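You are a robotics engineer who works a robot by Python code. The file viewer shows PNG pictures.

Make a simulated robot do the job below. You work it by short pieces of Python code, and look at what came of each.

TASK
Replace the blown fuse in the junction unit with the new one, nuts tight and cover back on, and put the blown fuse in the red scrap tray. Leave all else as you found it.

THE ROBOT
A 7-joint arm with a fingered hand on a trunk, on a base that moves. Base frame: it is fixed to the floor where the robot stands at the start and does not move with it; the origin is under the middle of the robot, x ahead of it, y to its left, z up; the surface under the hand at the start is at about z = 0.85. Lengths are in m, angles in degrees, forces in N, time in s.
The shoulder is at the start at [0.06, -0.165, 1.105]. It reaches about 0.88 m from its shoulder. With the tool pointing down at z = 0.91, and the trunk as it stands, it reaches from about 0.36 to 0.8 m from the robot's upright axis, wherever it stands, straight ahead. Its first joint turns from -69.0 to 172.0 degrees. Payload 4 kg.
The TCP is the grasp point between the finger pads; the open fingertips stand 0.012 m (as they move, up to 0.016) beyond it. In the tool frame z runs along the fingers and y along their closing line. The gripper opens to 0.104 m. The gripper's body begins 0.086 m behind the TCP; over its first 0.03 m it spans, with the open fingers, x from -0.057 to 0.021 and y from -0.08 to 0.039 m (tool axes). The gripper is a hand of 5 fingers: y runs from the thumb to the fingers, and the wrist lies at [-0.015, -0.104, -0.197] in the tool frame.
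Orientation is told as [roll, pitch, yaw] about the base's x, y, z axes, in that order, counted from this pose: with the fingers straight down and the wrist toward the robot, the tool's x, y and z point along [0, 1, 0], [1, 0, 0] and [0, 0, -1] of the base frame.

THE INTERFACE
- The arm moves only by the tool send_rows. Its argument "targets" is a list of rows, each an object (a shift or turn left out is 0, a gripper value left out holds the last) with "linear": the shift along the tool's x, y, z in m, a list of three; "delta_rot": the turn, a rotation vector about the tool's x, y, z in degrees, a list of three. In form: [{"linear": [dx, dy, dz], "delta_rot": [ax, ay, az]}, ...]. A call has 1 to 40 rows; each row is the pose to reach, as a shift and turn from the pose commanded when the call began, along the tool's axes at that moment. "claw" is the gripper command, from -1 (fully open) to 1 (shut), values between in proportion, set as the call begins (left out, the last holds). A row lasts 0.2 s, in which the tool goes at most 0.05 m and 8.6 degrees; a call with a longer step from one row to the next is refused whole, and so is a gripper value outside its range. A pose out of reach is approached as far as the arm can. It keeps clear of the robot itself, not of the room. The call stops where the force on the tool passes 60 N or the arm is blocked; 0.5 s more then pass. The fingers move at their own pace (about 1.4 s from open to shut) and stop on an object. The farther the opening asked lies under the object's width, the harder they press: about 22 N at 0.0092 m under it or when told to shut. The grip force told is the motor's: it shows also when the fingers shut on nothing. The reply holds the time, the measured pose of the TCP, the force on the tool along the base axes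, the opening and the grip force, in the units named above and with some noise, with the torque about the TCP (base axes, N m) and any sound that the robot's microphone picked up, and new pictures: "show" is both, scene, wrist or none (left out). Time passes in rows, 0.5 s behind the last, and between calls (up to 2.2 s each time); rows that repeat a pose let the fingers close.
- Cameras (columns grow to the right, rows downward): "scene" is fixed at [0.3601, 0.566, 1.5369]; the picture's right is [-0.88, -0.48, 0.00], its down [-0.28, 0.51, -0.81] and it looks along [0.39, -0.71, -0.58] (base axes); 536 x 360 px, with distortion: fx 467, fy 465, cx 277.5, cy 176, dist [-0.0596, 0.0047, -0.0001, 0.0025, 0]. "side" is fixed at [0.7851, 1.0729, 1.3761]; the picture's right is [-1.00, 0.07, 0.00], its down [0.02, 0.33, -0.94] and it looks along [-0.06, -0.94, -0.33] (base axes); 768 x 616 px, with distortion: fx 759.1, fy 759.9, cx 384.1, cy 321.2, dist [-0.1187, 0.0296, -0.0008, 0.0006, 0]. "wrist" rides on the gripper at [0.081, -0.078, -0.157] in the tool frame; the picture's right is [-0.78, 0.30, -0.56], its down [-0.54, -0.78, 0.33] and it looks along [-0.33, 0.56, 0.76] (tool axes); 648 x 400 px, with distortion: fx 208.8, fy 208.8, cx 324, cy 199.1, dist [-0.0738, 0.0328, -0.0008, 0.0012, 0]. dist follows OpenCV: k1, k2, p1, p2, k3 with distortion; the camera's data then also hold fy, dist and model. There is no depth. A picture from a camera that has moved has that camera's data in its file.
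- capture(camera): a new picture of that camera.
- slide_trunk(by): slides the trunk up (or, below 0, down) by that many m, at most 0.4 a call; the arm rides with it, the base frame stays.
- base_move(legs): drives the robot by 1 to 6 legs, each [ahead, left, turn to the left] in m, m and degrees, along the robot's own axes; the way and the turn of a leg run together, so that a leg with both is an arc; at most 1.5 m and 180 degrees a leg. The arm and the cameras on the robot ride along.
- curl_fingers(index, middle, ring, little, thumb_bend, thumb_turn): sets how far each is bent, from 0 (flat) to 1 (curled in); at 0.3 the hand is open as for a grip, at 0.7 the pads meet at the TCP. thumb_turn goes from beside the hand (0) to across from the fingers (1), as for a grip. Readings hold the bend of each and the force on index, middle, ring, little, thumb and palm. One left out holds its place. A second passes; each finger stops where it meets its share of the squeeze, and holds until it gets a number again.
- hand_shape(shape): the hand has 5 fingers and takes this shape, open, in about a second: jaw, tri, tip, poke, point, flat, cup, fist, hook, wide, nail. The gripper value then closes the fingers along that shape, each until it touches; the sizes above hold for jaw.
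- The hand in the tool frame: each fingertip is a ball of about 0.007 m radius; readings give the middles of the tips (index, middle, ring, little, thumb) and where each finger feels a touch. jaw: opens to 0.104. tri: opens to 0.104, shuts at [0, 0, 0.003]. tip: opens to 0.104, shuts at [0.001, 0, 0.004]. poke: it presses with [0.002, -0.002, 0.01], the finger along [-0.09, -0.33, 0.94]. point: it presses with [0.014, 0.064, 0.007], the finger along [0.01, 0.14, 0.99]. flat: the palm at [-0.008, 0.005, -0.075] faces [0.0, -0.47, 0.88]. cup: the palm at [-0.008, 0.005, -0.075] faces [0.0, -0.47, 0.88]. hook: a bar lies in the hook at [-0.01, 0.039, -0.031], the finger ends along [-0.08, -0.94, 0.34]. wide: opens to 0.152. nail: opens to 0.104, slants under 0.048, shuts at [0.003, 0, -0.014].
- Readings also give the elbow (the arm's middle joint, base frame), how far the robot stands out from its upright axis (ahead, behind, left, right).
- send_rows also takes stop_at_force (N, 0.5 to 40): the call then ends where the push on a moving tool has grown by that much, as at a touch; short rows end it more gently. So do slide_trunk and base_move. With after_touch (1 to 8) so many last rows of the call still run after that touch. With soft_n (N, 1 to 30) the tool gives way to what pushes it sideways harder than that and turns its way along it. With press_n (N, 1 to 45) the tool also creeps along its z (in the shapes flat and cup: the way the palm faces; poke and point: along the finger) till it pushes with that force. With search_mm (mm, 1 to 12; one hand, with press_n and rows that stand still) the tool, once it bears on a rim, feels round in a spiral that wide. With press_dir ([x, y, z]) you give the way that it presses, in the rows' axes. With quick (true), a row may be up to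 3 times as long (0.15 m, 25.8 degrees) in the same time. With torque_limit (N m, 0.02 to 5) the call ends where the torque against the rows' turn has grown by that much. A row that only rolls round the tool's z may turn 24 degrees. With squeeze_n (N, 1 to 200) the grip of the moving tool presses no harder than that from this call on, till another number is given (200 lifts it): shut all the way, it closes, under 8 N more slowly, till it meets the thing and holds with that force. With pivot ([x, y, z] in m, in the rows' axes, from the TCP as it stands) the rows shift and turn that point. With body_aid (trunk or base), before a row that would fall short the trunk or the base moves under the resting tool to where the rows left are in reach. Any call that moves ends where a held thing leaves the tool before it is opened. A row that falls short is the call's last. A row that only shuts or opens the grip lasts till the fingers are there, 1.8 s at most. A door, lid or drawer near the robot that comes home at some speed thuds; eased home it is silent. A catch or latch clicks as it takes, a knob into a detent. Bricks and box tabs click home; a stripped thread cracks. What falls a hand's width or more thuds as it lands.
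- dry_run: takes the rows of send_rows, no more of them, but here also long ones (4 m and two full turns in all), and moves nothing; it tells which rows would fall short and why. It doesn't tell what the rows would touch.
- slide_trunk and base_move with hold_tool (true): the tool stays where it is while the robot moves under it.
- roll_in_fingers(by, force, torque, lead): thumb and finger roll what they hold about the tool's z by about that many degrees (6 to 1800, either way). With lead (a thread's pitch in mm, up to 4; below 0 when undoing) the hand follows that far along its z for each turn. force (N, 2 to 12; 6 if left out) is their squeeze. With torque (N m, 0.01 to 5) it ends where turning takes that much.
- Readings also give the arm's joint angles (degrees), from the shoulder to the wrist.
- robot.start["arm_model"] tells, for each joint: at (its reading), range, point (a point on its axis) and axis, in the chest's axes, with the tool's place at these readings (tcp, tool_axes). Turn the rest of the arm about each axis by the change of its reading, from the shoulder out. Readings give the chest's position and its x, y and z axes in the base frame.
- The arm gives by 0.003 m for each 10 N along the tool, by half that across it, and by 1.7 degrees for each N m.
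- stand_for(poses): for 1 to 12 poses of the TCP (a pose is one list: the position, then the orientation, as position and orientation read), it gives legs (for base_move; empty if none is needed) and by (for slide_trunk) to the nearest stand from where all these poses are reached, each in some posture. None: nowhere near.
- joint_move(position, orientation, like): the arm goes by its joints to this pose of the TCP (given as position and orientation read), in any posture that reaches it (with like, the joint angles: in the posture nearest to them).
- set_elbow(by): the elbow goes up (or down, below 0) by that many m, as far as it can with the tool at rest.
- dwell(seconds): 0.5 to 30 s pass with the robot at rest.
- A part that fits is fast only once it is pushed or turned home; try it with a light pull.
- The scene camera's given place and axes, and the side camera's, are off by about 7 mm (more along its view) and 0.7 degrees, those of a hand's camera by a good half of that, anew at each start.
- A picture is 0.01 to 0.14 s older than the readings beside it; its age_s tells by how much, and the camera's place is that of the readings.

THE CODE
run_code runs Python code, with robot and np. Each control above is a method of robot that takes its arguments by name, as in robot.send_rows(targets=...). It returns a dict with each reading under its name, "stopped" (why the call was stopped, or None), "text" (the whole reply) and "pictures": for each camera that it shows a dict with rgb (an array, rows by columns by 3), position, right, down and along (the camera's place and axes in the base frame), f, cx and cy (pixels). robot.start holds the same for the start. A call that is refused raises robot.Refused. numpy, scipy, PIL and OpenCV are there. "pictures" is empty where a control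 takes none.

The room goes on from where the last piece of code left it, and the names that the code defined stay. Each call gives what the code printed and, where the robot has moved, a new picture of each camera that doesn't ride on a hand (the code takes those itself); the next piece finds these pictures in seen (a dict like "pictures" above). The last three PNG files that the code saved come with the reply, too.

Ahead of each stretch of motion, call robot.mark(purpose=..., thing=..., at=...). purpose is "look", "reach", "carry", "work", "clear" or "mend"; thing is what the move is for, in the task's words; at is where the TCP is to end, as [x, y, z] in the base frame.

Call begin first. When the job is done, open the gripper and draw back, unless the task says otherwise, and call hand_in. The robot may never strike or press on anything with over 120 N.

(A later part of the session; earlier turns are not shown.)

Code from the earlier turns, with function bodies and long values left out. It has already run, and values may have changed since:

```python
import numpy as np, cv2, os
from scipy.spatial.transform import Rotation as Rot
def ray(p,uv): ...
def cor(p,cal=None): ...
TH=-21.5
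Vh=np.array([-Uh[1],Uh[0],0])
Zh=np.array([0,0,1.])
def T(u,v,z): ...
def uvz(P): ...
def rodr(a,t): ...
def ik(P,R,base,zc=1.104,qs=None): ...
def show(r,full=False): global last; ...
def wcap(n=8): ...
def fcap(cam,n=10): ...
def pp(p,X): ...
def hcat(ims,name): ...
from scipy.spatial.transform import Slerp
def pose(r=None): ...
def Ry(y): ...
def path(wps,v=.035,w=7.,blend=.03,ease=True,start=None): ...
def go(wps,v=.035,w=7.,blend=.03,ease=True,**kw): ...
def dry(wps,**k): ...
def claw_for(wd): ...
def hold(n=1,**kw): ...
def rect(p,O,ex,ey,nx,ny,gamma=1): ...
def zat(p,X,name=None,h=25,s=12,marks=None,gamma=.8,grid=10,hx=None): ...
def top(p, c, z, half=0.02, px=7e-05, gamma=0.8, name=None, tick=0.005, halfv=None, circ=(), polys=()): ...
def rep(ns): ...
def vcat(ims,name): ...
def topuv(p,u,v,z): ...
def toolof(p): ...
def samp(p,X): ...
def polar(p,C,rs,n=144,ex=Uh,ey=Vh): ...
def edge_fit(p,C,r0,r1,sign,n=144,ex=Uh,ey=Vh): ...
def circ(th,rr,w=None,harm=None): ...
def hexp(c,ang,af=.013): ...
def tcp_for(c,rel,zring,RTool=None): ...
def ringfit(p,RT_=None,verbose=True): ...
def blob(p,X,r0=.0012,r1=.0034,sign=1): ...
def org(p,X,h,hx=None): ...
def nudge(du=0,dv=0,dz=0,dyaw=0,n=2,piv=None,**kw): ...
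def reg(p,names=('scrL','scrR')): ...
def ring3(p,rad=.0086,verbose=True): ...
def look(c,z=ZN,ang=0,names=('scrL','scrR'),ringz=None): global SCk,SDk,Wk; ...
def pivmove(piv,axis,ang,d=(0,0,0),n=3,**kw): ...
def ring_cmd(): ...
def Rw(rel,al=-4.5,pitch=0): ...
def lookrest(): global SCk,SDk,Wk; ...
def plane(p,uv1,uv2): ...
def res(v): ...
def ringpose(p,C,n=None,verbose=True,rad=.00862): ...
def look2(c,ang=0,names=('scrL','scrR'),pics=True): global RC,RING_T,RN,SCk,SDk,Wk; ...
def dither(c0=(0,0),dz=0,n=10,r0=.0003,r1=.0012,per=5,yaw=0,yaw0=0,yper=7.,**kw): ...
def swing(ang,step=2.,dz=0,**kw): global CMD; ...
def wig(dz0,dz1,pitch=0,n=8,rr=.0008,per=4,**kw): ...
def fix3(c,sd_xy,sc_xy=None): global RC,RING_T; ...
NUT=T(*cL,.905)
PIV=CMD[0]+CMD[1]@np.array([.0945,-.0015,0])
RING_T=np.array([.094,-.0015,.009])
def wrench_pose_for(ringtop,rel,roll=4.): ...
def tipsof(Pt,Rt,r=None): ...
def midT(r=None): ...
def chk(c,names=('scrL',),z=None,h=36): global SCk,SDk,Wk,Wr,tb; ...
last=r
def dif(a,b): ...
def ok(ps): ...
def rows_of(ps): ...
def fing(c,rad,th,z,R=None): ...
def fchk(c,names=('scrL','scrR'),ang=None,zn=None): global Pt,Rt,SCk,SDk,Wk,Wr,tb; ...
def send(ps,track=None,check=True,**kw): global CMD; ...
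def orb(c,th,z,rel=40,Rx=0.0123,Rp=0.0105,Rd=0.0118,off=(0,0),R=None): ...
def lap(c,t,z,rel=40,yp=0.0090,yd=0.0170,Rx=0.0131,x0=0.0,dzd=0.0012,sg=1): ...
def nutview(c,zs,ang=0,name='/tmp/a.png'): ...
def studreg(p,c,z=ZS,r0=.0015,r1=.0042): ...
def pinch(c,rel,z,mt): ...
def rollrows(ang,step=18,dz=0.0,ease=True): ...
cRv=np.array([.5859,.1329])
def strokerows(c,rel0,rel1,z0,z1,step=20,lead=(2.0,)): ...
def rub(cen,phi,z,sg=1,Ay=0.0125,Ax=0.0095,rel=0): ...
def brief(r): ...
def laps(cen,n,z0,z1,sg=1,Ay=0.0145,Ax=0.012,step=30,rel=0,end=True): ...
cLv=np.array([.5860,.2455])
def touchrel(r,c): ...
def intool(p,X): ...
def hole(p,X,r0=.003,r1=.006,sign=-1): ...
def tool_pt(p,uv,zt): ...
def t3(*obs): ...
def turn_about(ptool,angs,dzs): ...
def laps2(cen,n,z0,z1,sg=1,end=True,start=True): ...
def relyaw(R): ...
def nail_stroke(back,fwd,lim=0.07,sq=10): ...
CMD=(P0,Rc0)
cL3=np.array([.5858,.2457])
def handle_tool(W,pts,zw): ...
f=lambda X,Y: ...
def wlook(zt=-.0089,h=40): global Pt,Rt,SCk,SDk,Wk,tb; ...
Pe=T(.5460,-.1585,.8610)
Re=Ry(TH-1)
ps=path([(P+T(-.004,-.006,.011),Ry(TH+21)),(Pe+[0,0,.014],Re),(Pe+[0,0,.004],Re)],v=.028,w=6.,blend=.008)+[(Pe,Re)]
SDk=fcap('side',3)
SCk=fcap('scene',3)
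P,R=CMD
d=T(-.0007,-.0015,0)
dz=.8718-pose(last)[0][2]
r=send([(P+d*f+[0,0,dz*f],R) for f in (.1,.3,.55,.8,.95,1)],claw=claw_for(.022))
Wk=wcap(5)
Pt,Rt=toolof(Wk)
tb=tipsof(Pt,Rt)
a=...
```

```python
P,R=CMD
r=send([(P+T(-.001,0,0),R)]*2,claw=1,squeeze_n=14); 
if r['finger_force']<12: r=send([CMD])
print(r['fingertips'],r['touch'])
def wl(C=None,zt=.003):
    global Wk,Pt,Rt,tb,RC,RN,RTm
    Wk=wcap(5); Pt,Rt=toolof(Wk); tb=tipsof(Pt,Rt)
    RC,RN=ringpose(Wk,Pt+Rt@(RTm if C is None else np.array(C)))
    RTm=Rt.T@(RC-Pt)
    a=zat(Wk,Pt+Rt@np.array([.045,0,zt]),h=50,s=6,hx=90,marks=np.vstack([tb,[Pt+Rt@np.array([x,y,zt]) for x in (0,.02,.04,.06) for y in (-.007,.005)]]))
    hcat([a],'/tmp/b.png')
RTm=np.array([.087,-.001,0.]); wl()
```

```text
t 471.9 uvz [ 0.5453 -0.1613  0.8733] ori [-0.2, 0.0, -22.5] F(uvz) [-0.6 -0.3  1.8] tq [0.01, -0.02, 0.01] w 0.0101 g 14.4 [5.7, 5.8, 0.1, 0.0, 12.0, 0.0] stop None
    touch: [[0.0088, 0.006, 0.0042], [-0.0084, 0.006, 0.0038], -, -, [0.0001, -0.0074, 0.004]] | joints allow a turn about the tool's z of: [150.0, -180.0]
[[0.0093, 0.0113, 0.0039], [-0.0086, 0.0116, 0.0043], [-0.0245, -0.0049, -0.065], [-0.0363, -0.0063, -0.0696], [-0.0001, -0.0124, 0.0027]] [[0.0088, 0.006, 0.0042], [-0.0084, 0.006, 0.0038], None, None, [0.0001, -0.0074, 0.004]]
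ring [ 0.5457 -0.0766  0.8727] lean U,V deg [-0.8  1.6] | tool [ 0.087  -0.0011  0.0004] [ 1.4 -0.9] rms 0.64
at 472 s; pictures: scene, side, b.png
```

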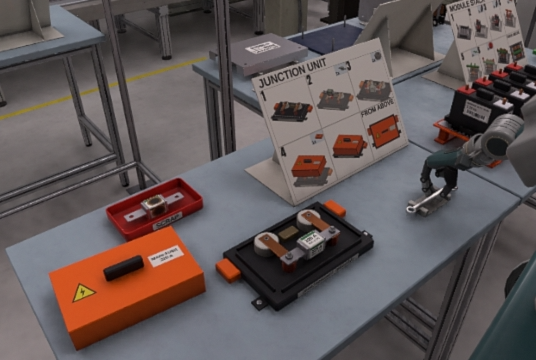

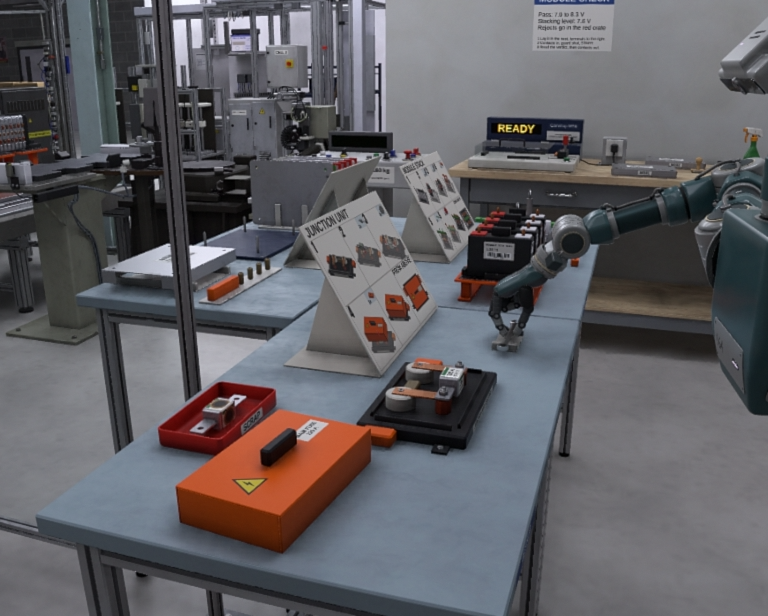

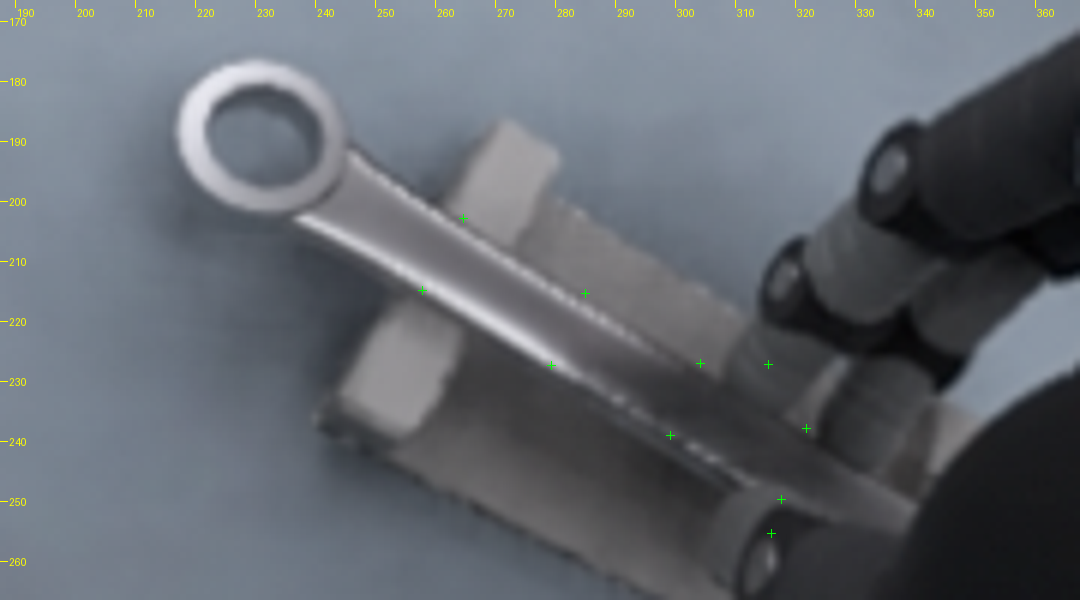

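```python
print(RING_T, uvz(PIV), uvz(NUT), cRv, cL3, cLv)
```

```text
[ 0.09449199 -0.00173103  0.01505314] [0.58585012 0.24656012 0.91407567] [0.586  0.2457 0.905 ] [0.5859 0.1329] [0.5858 0.2457] [0.586  0.2455]
at 472 s; pictures: none, as the robot has not moved
```

```python
RING_T=RTm.copy(); P,R=CMD
Ph,Rh=tcp_for(cRv,33,.928)
robot.mark(purpose='carry',thing='wrench',at=[float(x) for x in tcp_for(cRv,33,.911)[0]])
st=(P+[0,0,.003],R)
ps=[st]+path([(P+T(0,.003,.030),R),(P+T(.025,.06,.060),Ry(TH+8)),(Ph+T(-.004,-.012,.008),Ry(TH+31)),(Ph,Rh)],v=.022,w=5.,blend=.02,start=st)
for p_,R_ in ps: print(uvz(p_).round(3),round(relyaw(R_),1),uvz(p_+R_@RING_T).round(3))
r=send(ps); print(r['fingertips'],r['touch'])
look2(cRv,3,names=('scrR',))
```

```text
[ 0.544 -0.163  0.877] -1.0 [ 0.545 -0.076  0.876]
[ 0.544 -0.162  0.889] -1.0 [ 0.545 -0.075  0.889]
[ 0.548 -0.153  0.905] 0.2 [ 0.546 -0.066  0.905]
[ 0.554 -0.137  0.916] 2.6 [ 0.549 -0.05   0.915]
[ 0.562 -0.12   0.925] 5.4 [ 0.553 -0.033  0.925]
[ 0.57  -0.102  0.932] 8.2 [ 0.556 -0.016  0.931]
[ 0.578 -0.083  0.934] 11.1 [0.56  0.003 0.934]
[ 0.585 -0.063  0.934] 14.1 [0.563 0.021 0.934]
[ 0.593 -0.043  0.935] 17.0 [0.567 0.039 0.934]
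[ 0.601 -0.024  0.935] 20.0 [0.57  0.058 0.935]
[ 0.609 -0.004  0.935] 23.0 [0.574 0.075 0.935]
[0.617 0.015 0.936] 26.0 [0.578 0.093 0.935]
[0.625 0.035 0.936] 28.9 [0.582 0.111 0.935]
[0.632 0.054 0.933] 31.9 [0.585 0.127 0.932]
[0.634 0.06  0.928] 33.0 [0.586 0.133 0.928]
t 473.2 uvz [ 0.5478 -0.1525  0.8991] ori [-0.2, 0.0, -21.6] F(uvz) [0.7 0.5 0.2] tq [-0.01, 0.0, 0.0] w 0.0 g 7.8 [0.0, 0.0, 0.1, 0.0, 0.0, 0.0] stop stopped in row 5: the held thing left the tool; the commanded pose is now the measured one
    joints allow a turn about the tool's z of: [150.0, -180.0] | stopped in row 5: the held thing left the tool; the commanded pose is now the measured one
Traceback (most recent call last):
  File "code190", line 7, in <module>
    r=send(ps); print(r['fingertips'],r['touch'])
                                      ~^^^^^^^^^
KeyError: 'touch'
at 473 s; pictures: scene, side
```

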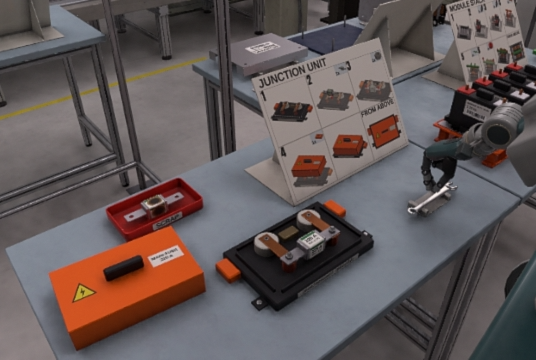

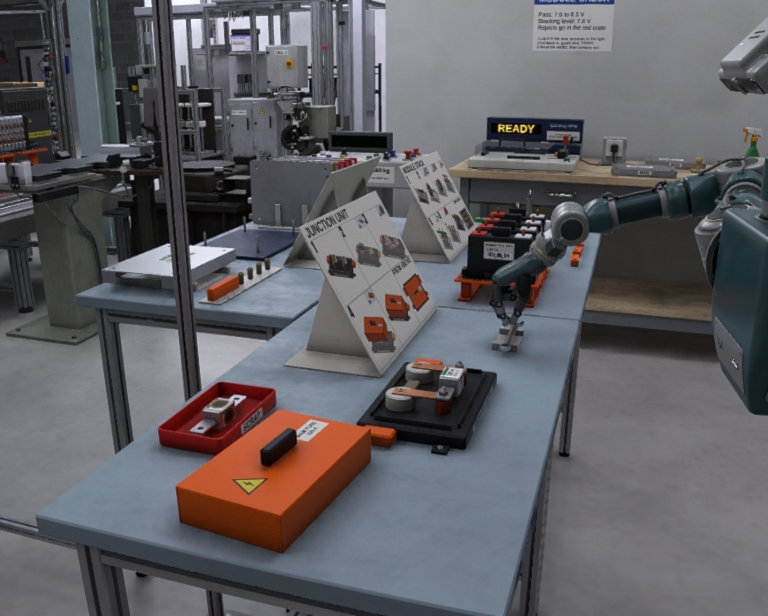

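```python
print(last['fingertips'])
Wk=wcap(5); Pt,Rt=toolof(Wk); print(uvz(Pt))
top(Wk,(.547,-.14),0.8685,half=0.04,halfv=0.085,px=1.3e-4,tick=.005,name='/tmp/a.png')
SDk=fcap('side',3); SCk=fcap('scene',3)
hcat([zat(SDk,T(.547,-.15,.87),h=30,s=10),zat(SCk,T(.547,-.15,.87),h=30,s=10)],'/tmp/b.png')
```

```text
[[0.0095, 0.0046, 0.0041], [-0.0072, 0.0052, 0.0041], [-0.0246, -0.0074, -0.0564], [-0.0359, -0.0089, -0.0615], [-0.0005, -0.0071, 0.0017]]
[ 0.54834888 -0.15402717  0.89908417]
at 473 s; pictures: a.png, b.png
```

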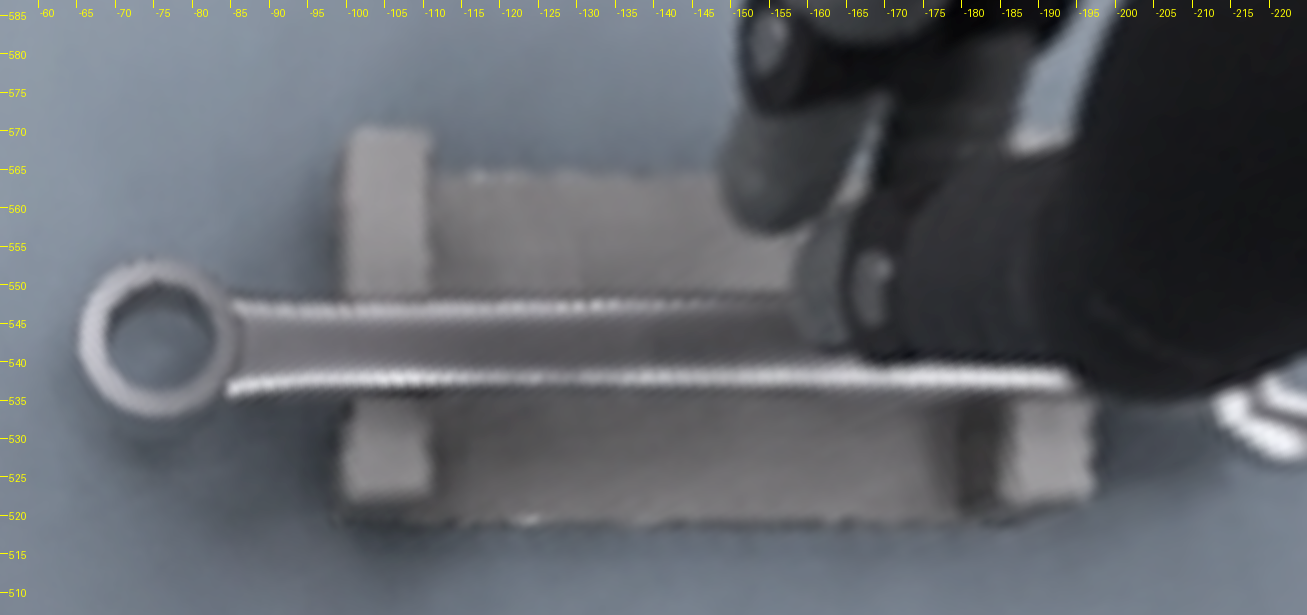

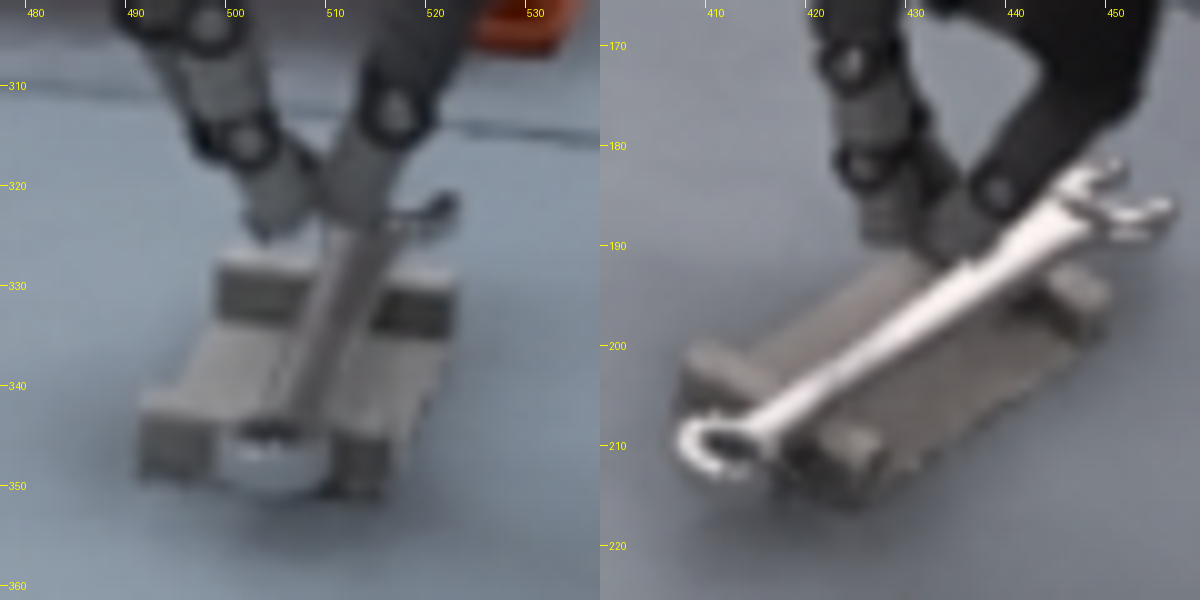

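```python
Rx=lambda a:rodr(np.array([1.,0,0]),np.radians(a))
Rg=Ry(TH+0.7)@Rx(-3.0); Pg=T(.5432,-.1615,.8707)
robot.mark(purpose='mend',thing='wrench',at=[float(x) for x in Pg])
ps=path([(Pg+[0,0,.017],Rg)],v=.008,w=2.,ease=False)+[(Pg+[0,0,z],Rg) for z in (.010,.004,.001,0)]
r=send(ps,claw=claw_for(.021),squeeze_n=200); print(r['fingertips'])
def tipz(r):
    P,R=pose(r); t=np.array(r['fingertips'])[[0,1,4]]
    print('  tips uvz',[uvz(P+R@x).round(4).tolist() for x in t])
    if r.get('touch'): print('  touch uvz',[uvz(P+R@np.array(x)).round(4).tolist() if x else None for x in [r['touch'][i] for i in (0,1,4)]])
tipz(r)
RTm=np.array([.087,-.001,0.]); wl(); print(uvz(Pt))
```

```text
t 474.7 uvz [ 0.5437 -0.1625  0.8709] ori [-0.2, -2.7, -20.9] F(uvz) [-0.3 -0.4  0.1] tq [0.0, -0.03, -0.03] w 0.0206 g 0.1 [0.0, 0.0, 0.0, 0.0, 0.0, 0.0] stop None
    joints allow a turn about the tool's z of: [0.0, 0.0]
[[0.0076, 0.0178, 0.0045], [-0.0092, 0.019, 0.0042], [-0.025, -0.0069, -0.0553], [-0.0359, -0.0089, -0.0615], [-0.0006, -0.0197, 0.0026]]
  tips uvz [[0.5616, -0.1548, 0.8672], [0.563, -0.1716, 0.8676], [0.5242, -0.1634, 0.8674]]
ring [ 0.5408 -0.0748  0.8727] lean U,V deg [1.9 1.7] | tool [ 0.0877 -0.001  -0.0021] [1.6 4.7] rms 0.57
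[ 0.54298635 -0.16248855  0.87074993]
at 475 s; pictures: scene, side, b.png
```

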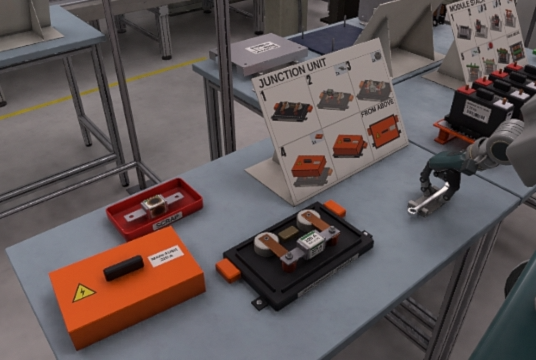

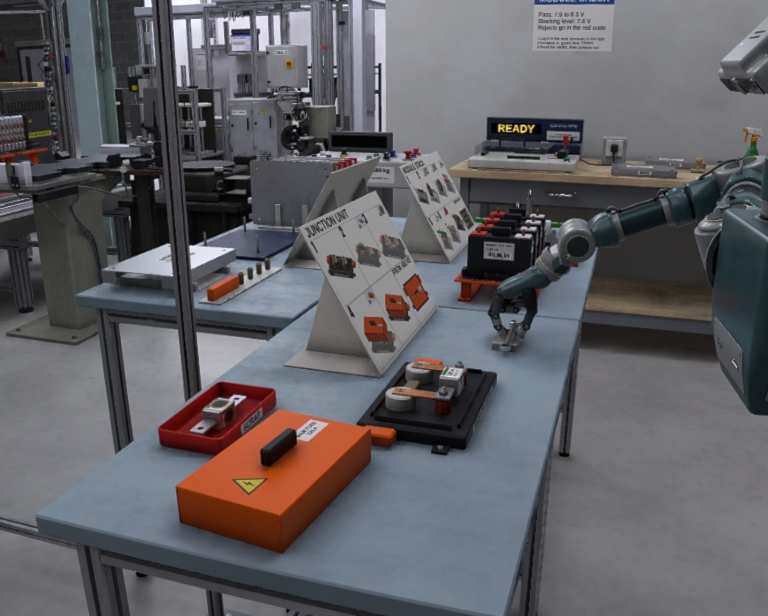

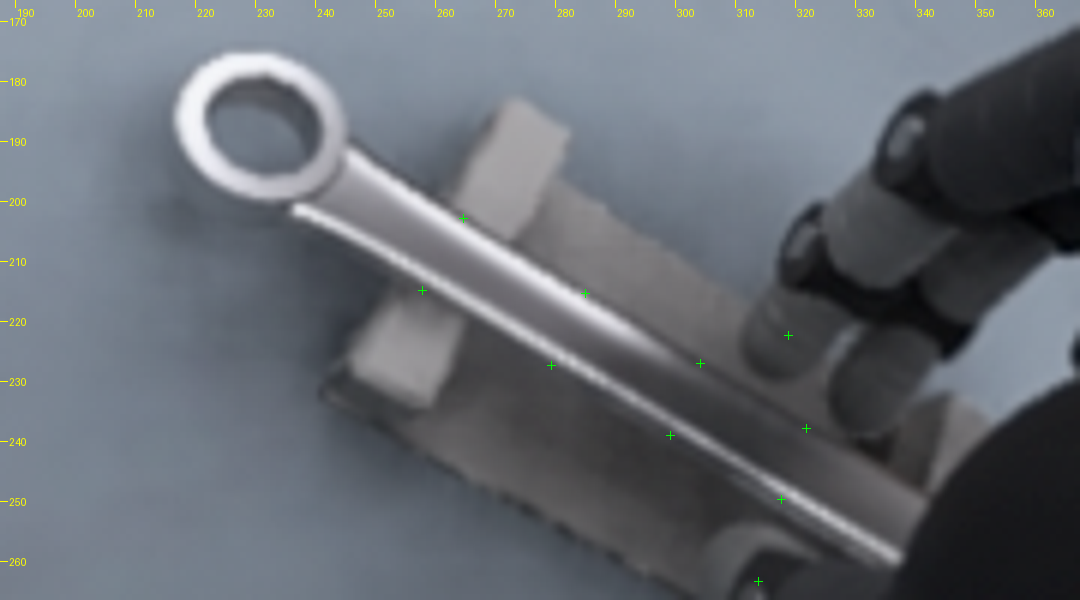

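```python
P,R=CMD
r=send([(P+T(-.0010,0,0),R)]*3,claw=1,squeeze_n=8); 
if r['finger_force']<6: r=send([CMD])
print(r['fingertips'],r.get('touch')); tipz(r); wl()
```

```text
t 475.7 uvz [ 0.5424 -0.1621  0.8715] ori [-0.2, -2.7, -20.9] F(uvz) [ 0.2 -0.2 -0.3] tq [0.02, 0.03, 0.03] w 0.0106 g 7.7 [1.0, 1.8, 0.0, 0.0, 3.0, 0.1] stop None
    mean force: [0.1, 0.27, 0.33] | touch: [[0.0097, 0.0057, 0.0034], [-0.0091, 0.0058, 0.0029], -, -, [-0.0002, -0.008, 0.0038]] | joints allow a turn about the tool's z of: [0.0, 0.0]
[[0.0101, 0.0125, 0.0039], [-0.0091, 0.012, 0.0041], [-0.0251, -0.007, -0.0562], [-0.0359, -0.0089, -0.0615], [0.0, -0.014, 0.0038]] [[0.0097, 0.0057, 0.0034], [-0.0091, 0.0058, 0.0029], None, None, [-0.0002, -0.008, 0.0038]]
  tips uvz [[0.555, -0.1519, 0.8682], [0.5547, -0.1711, 0.868], [0.5286, -0.1622, 0.867]]
  touch uvz [[0.5482, -0.1523, 0.8683], [0.5485, -0.1711, 0.8689], [0.5346, -0.1624, 0.8673]]
ring [ 0.5382 -0.076   0.8728] lean U,V deg [0.5 0.3] | tool [ 0.0875 -0.0023 -0.0023] [0.2 3.1] rms 0.66
at 476 s; pictures: scene, side, b.png
```

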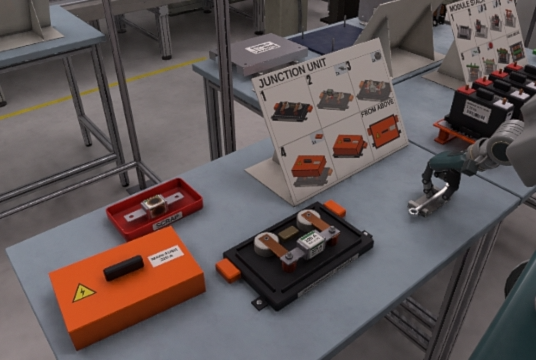

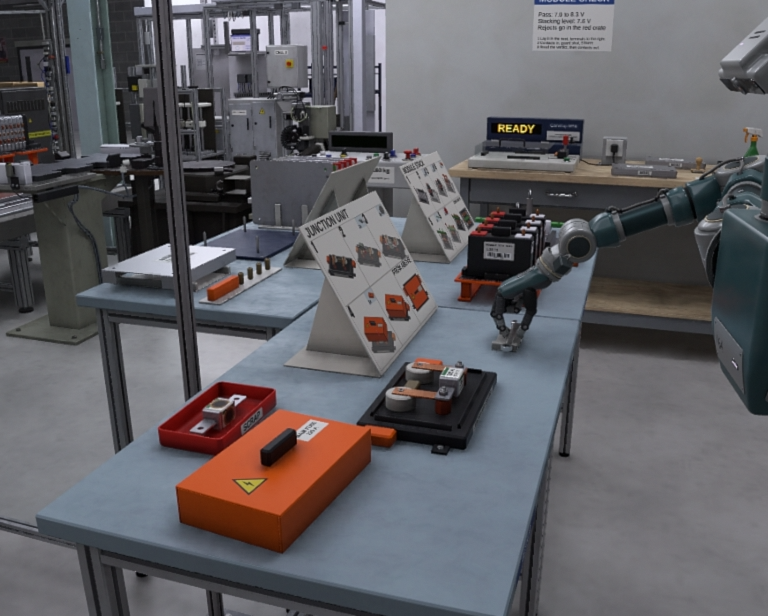

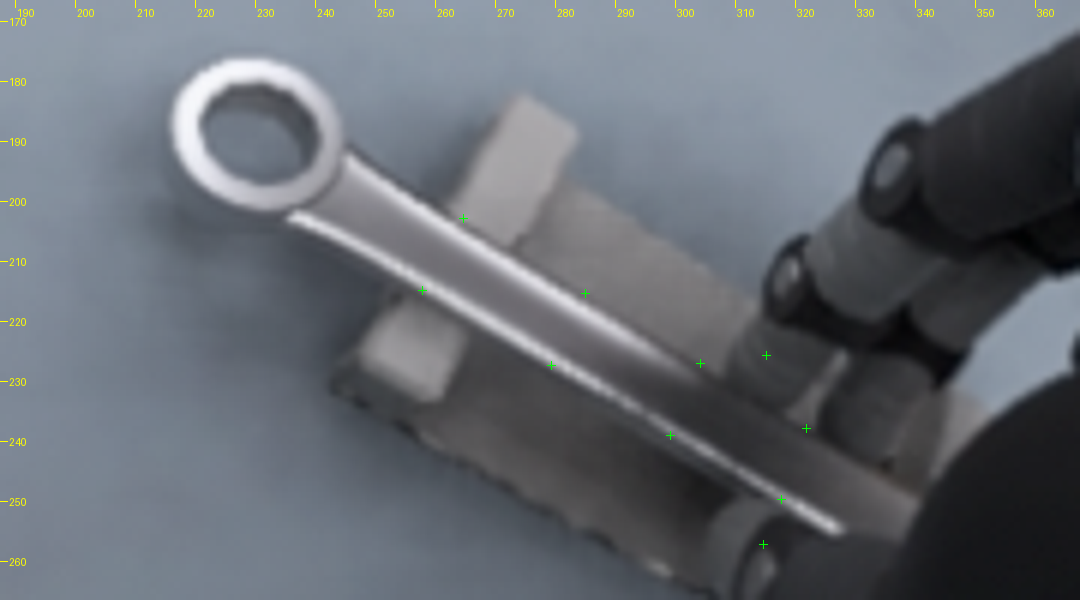

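```python
P,R=CMD
robot.mark(purpose='carry',thing='wrench',at=[float(x) for x in tcp_for(cRv,33,.911)[0]])
r=send([(P+[0,0,z],R) for z in (0,0,.001,.003,.006)],claw=1,squeeze_n=12); 
print(r['fingertips'],r.get('touch')); tipz(r); wl()
```

```text
t 477.1 uvz [ 0.543  -0.1643  0.8772] ori [-0.2, -2.8, -20.8] F(uvz) [ 0.3 -0.2  0. ] tq [0.02, 0.0, 0.0] w 0.0097 g 11.7 [5.1, 6.2, 0.0, 0.1, 11.5, 0.0] stop None
    touch: [[0.0095, 0.0071, 0.0026], [-0.0084, 0.0058, 0.003], -, -, [-0.0005, -0.0074, 0.0027]] | joints allow a turn about the tool's z of: [0.0, 0.0]
[[0.0101, 0.0125, 0.0039], [-0.0086, 0.0105, 0.0039], [-0.0247, -0.0052, -0.0653], [-0.0376, -0.0064, -0.0698], [0.0003, -0.0123, 0.0029]] [[0.0095, 0.0071, 0.0026], [-0.0084, 0.0058, 0.003], None, None, [-0.0005, -0.0074, 0.0027]]
  tips uvz [[0.5556, -0.1541, 0.8739], [0.5538, -0.1728, 0.8738], [0.5309, -0.1642, 0.8737]]
  touch uvz [[0.5501, -0.1547, 0.8749], [0.549, -0.1727, 0.8745], [0.5358, -0.1649, 0.8741]]
ring [ 0.525  -0.0761  0.904 ] lean U,V deg [ 0.6 -2.1] | tool [ 0.0865 -0.0143 -0.0283] [-2.2  3.4] rms 2.06
at 477 s; pictures: scene, side, b.png
```

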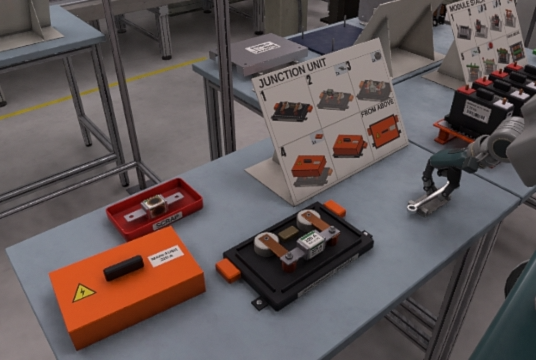

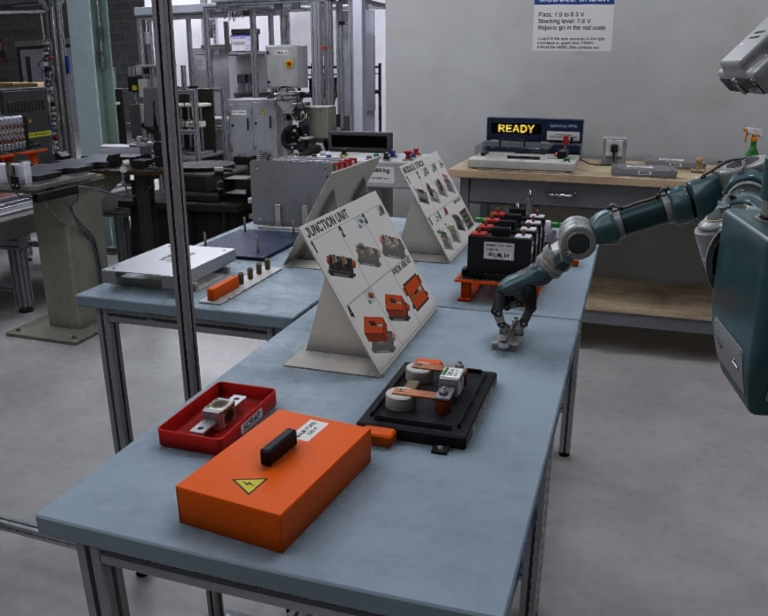

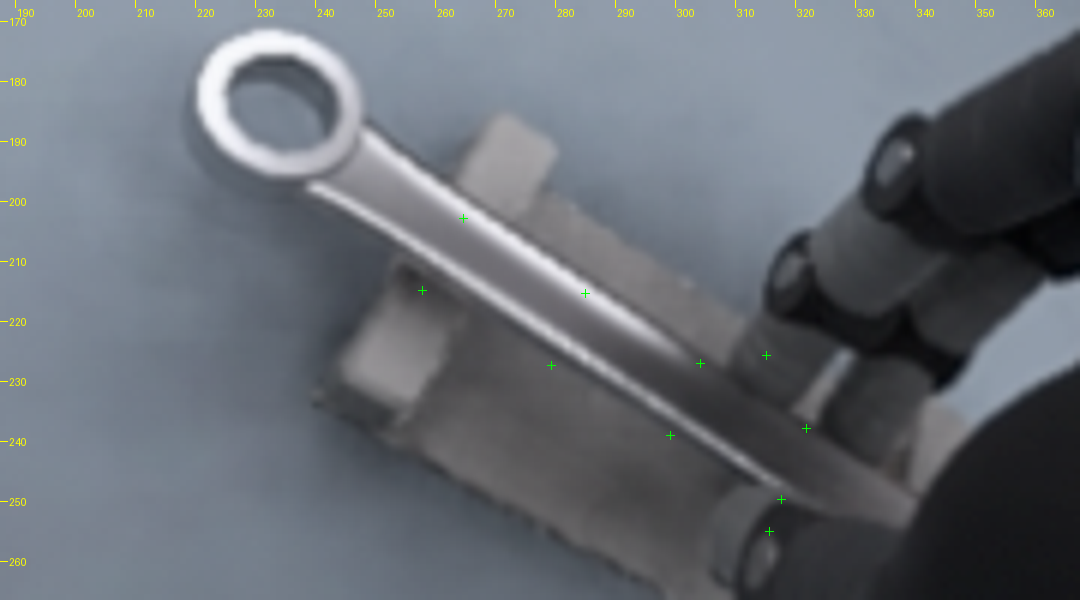

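```python
def ringguess(W,px,zt):
    Pt,Rt=toolof(W); o,d=ray(cor(W),px); s=(zt-(Rt.T@(o-Pt))[2])/(Rt.T@d)[2]; return o+d*s
for zt in (-.003,0.,.002):
    RC,RN=ringpose(Wk,ringguess(Wk,(234.2,183.5),zt))
RC,RN=ringpose(Wk,RC); RTm=Rt.T@(RC-Pt)
SDk=fcap('side',4); SCk=fcap('scene',4)
hcat([zat(SDk,RC,h=20,s=15,marks=[RC]),zat(SCk,RC,h=20,s=15,marks=[RC])],'/tmp/a.png')
```

```text
ring [ 0.5441 -0.0749  0.8775] lean U,V deg [0.6 1.3] | tool [ 0.0875  0.0036 -0.0009] [1.2 3.4] rms 0.78
ring [ 0.5441 -0.0749  0.8775] lean U,V deg [0.6 1.3] | tool [ 0.0875  0.0036 -0.0009] [1.2 3.4] rms 0.78
ring [ 0.5441 -0.0749  0.8775] lean U,V deg [0.6 1.3] | tool [ 0.0875  0.0036 -0.0009] [1.2 3.3] rms 0.78
ring [ 0.5441 -0.0749  0.8775] lean U,V deg [0.6 1.3] | tool [ 0.0875  0.0036 -0.0009] [1.2 3.4] rms 0.78
at 477 s; pictures: a.png
```

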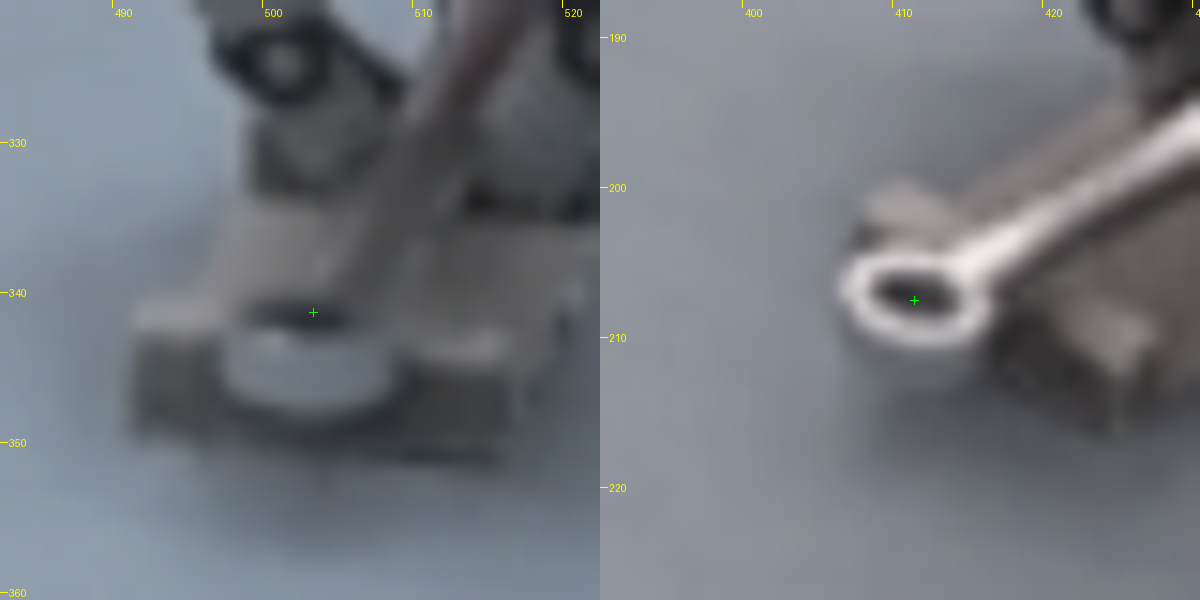

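```python
GT=np.array([0,-.0008,.0030]); ROLL=3.2
def wframe():
    mid=RING_T+[0,0,.0045]; ax=(mid-GT)/np.linalg.norm(mid-GT)
    n=np.array([0,np.sin(np.radians(ROLL)),-1.]); n=n-(n@ax)*ax; n/=np.linalg.norm(n)
    return np.c_[ax,np.cross(n,ax),n]
def wpose(ringtop,psi,pitch=0):
    xw=rodr(Zh,np.radians(psi))@Vh; yw=np.cross(Zh,xw)
    R=rodr(yw,np.radians(pitch))@np.c_[xw,yw,Zh]@wframe().T
    return ringtop-R@RING_T,R
def wpsi(R):
    a=uvz(R@wframe()[:,0]); return np.degrees(np.arctan2(-a[0],a[1])), np.degrees(np.arcsin(-a[2]))
RING_T=RTm.copy(); P,R=CMD; print(wpsi(R))
Ph,Rh=wpose(T(*cRv,.927),33)
Rm=lambda f: Slerp([0,1],Rot.from_matrix([R,Rh]))(f).as_matrix()
ps=path([(P+T(0,.004,.018),R),(P+T(.022,.055,.050),Rm(.25)),(Ph+T(-.004,-.012,.007),Rm(.95)),(Ph,Rh)],v=.022,w=5.,blend=.02)
for p_,R_ in ps: print(uvz(p_).round(3),round(relyaw(R_),1),uvz(p_+R_@RING_T).round(3))
r=send(ps); print(r['fingertips'],r.get('touch'))
look2(cRv,3,names=('scrR',)); print(wpsi(toolof(Wk)[1]))
```

```text
(np.float64(-2.199001049152865), np.float64(0.22572394132564813))
[ 0.543 -0.158  0.888] 0.8 [ 0.545 -0.071  0.889]
[ 0.547 -0.146  0.901] 2.7 [ 0.547 -0.058  0.903]
[ 0.554 -0.13   0.912] 5.4 [ 0.549 -0.043  0.913]
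[ 0.561 -0.114  0.921] 8.3 [ 0.552 -0.026  0.922]
[ 0.569 -0.096  0.926] 11.2 [ 0.555 -0.009  0.928]
[ 0.577 -0.077  0.928] 14.1 [0.559 0.008 0.929]
[ 0.585 -0.059  0.929] 17.1 [0.562 0.026 0.93 ]
[ 0.593 -0.04   0.929] 20.1 [0.566 0.043 0.931]
[ 0.601 -0.021  0.93 ] 23.1 [0.57  0.061 0.931]
[ 0.609 -0.002  0.931] 26.1 [0.573 0.078 0.932]
[0.617 0.016 0.931] 29.1 [0.577 0.094 0.933]
[0.625 0.035 0.932] 32.0 [0.581 0.111 0.933]
[0.632 0.053 0.929] 34.9 [0.585 0.127 0.931]
[0.634 0.06  0.926] 35.9 [0.586 0.133 0.927]
t 480.4 uvz [0.6352 0.0578 0.9241] ori [0.3, -3.3, 14.4] F(uvz) [-0.1 -0.4 -0.3] tq [0.0, 0.01, 0.02] w 0.0102 g 12.0 [4.6, 6.9, 0.0, 0.1, 11.4, 0.0] stop None
    touch: [[0.0093, 0.0077, 0.003], [-0.0078, 0.0064, 0.0029], -, -, [0.0003, -0.0076, 0.0034]] | joints allow a turn about the tool's z of: [160.0, -170.0]
[[0.009, 0.0104, 0.003], [-0.0078, 0.0113, 0.0026], [-0.0256, -0.0039, -0.065], [-0.0379, -0.0055, -0.0712], [0.0003, -0.0123, 0.0029]] [[0.0093, 0.0077, 0.003], [-0.0078, 0.0064, 0.0029], None, None, [0.0003, -0.0076, 0.0034]]
  scrR [1.2  0.03] 1.86
ring [0.584  0.1304 0.9255] lean U,V deg [-3.7  0.7] | tool [0.0877 0.0024 0.0012] [3.  0.8] rms 0.76
tool [0.6335 0.0579 0.926 ] bottom-centre minus stud (mm) [-1.3 -2.6 11. ]
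(np.float64(33.72107224897205), np.float64(1.2923939299794538))
at 480 s; pictures: scene, side, a.png, b.png
```

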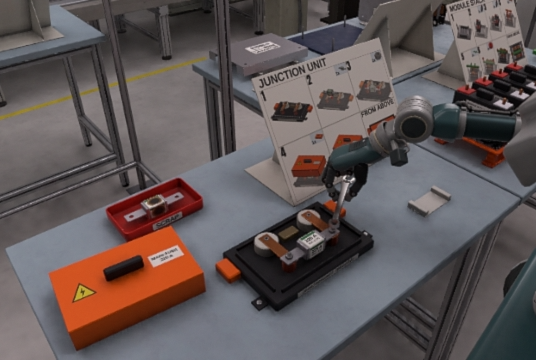

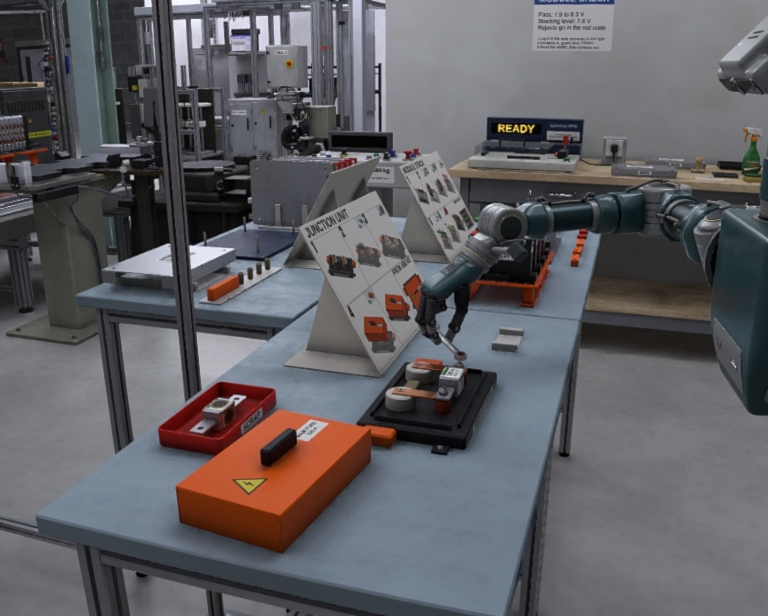

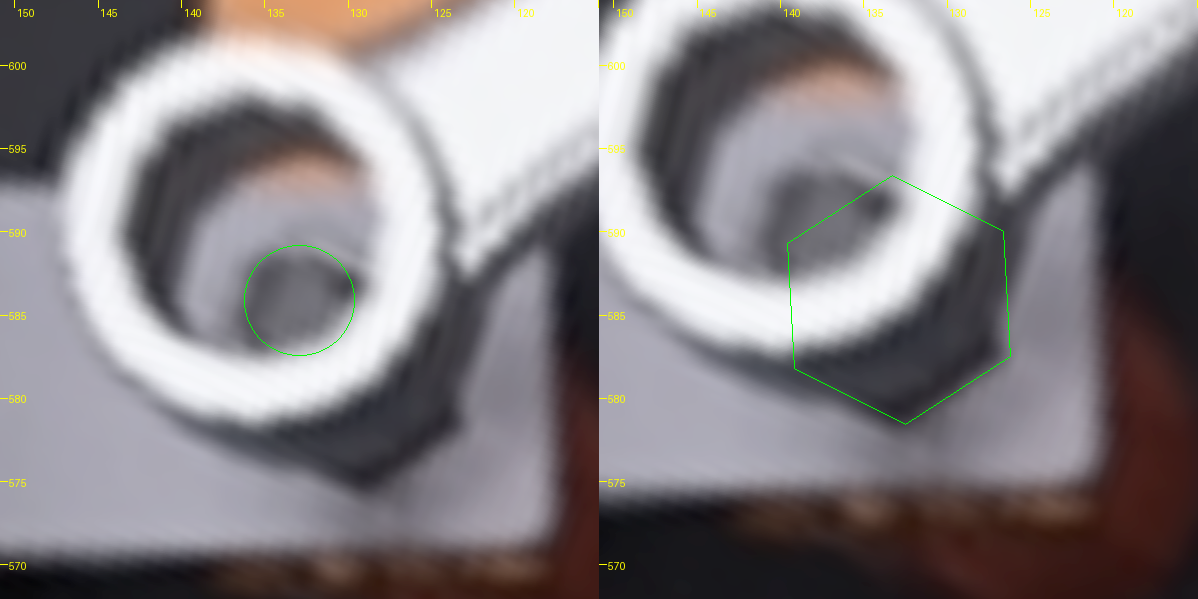

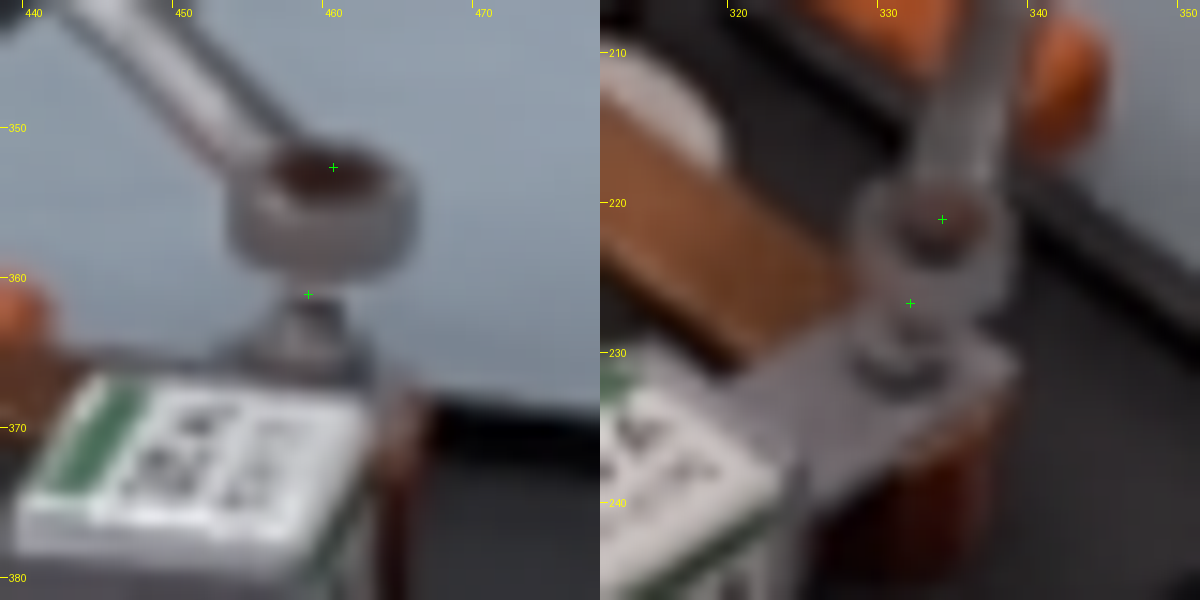

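```python
ROLL=1.0
def wcmd(ringtop,psi,pitch=0):
    """command that brings the ring there, from the last wrist picture"""
    Pt,Rt=toolof(Wk); Pn,Rn=wpose(ringtop,psi,pitch); P,R=CMD
    Q=Rn@Rt.T; Rc_=Q@R
    ring_now=P+R@RING_T; ring_new=ring_now+(ringtop-(Pt+Rt@RING_T))
    return ring_new-Rc_@RING_T,Rc_
Pt,Rt=toolof(Wk); RING_T=Rt.T@(RC+T(.0004,.0003,-.0007)-Pt)
P1,R1=wcmd(T(*cRv,.9225),33); P2,R2=wcmd(T(*cRv,.9172),33)
r=send([(P1,R1),((P1+P2)/2,R2),(P2,R2)]); print(r['fingertips'],r.get('touch'))
look2(cRv,3,names=('scrR',)); print(wpsi(toolof(Wk)[1]))
```

```text
t 481.8 uvz [0.6344 0.0613 0.9151] ori [2.1, -0.7, 14.0] F(uvz) [-0.3 -0.3 -1.2] tq [0.01, -0.01, 0.04] w 0.0102 g 12.1 [4.5, 6.8, 0.0, 0.0, 11.4, 0.0] stop None
    touch: [[0.0086, 0.0073, 0.0027], [-0.0082, 0.0059, 0.0033], -, -, [0.0003, -0.0068, 0.0033]] | joints allow a turn about the tool's z of: [160.0, -170.0]
[[0.009, 0.0104, 0.003], [-0.0078, 0.0113, 0.0026], [-0.0256, -0.0039, -0.065], [-0.0379, -0.0055, -0.0712], [0.0003, -0.0123, 0.0029]] [[0.0086, 0.0073, 0.0027], [-0.0082, 0.0059, 0.0033], None, None, [0.0003, -0.0068, 0.0033]]
  scrR [-0.18 -0.07] 1.91
ring [0.5863 0.1337 0.9171] lean U,V deg [-0.8  0.6] | tool [0.0877 0.0025 0.0012] [3.1 0.5] rms 0.86
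tool [0.6353 0.0609 0.9151] bottom-centre minus stud (mm) [0.5 0.7 2.6]
(np.float64(33.44676064618559), np.float64(-0.35889333567308895))
at 482 s; pictures: scene, side, a.png, b.png
```

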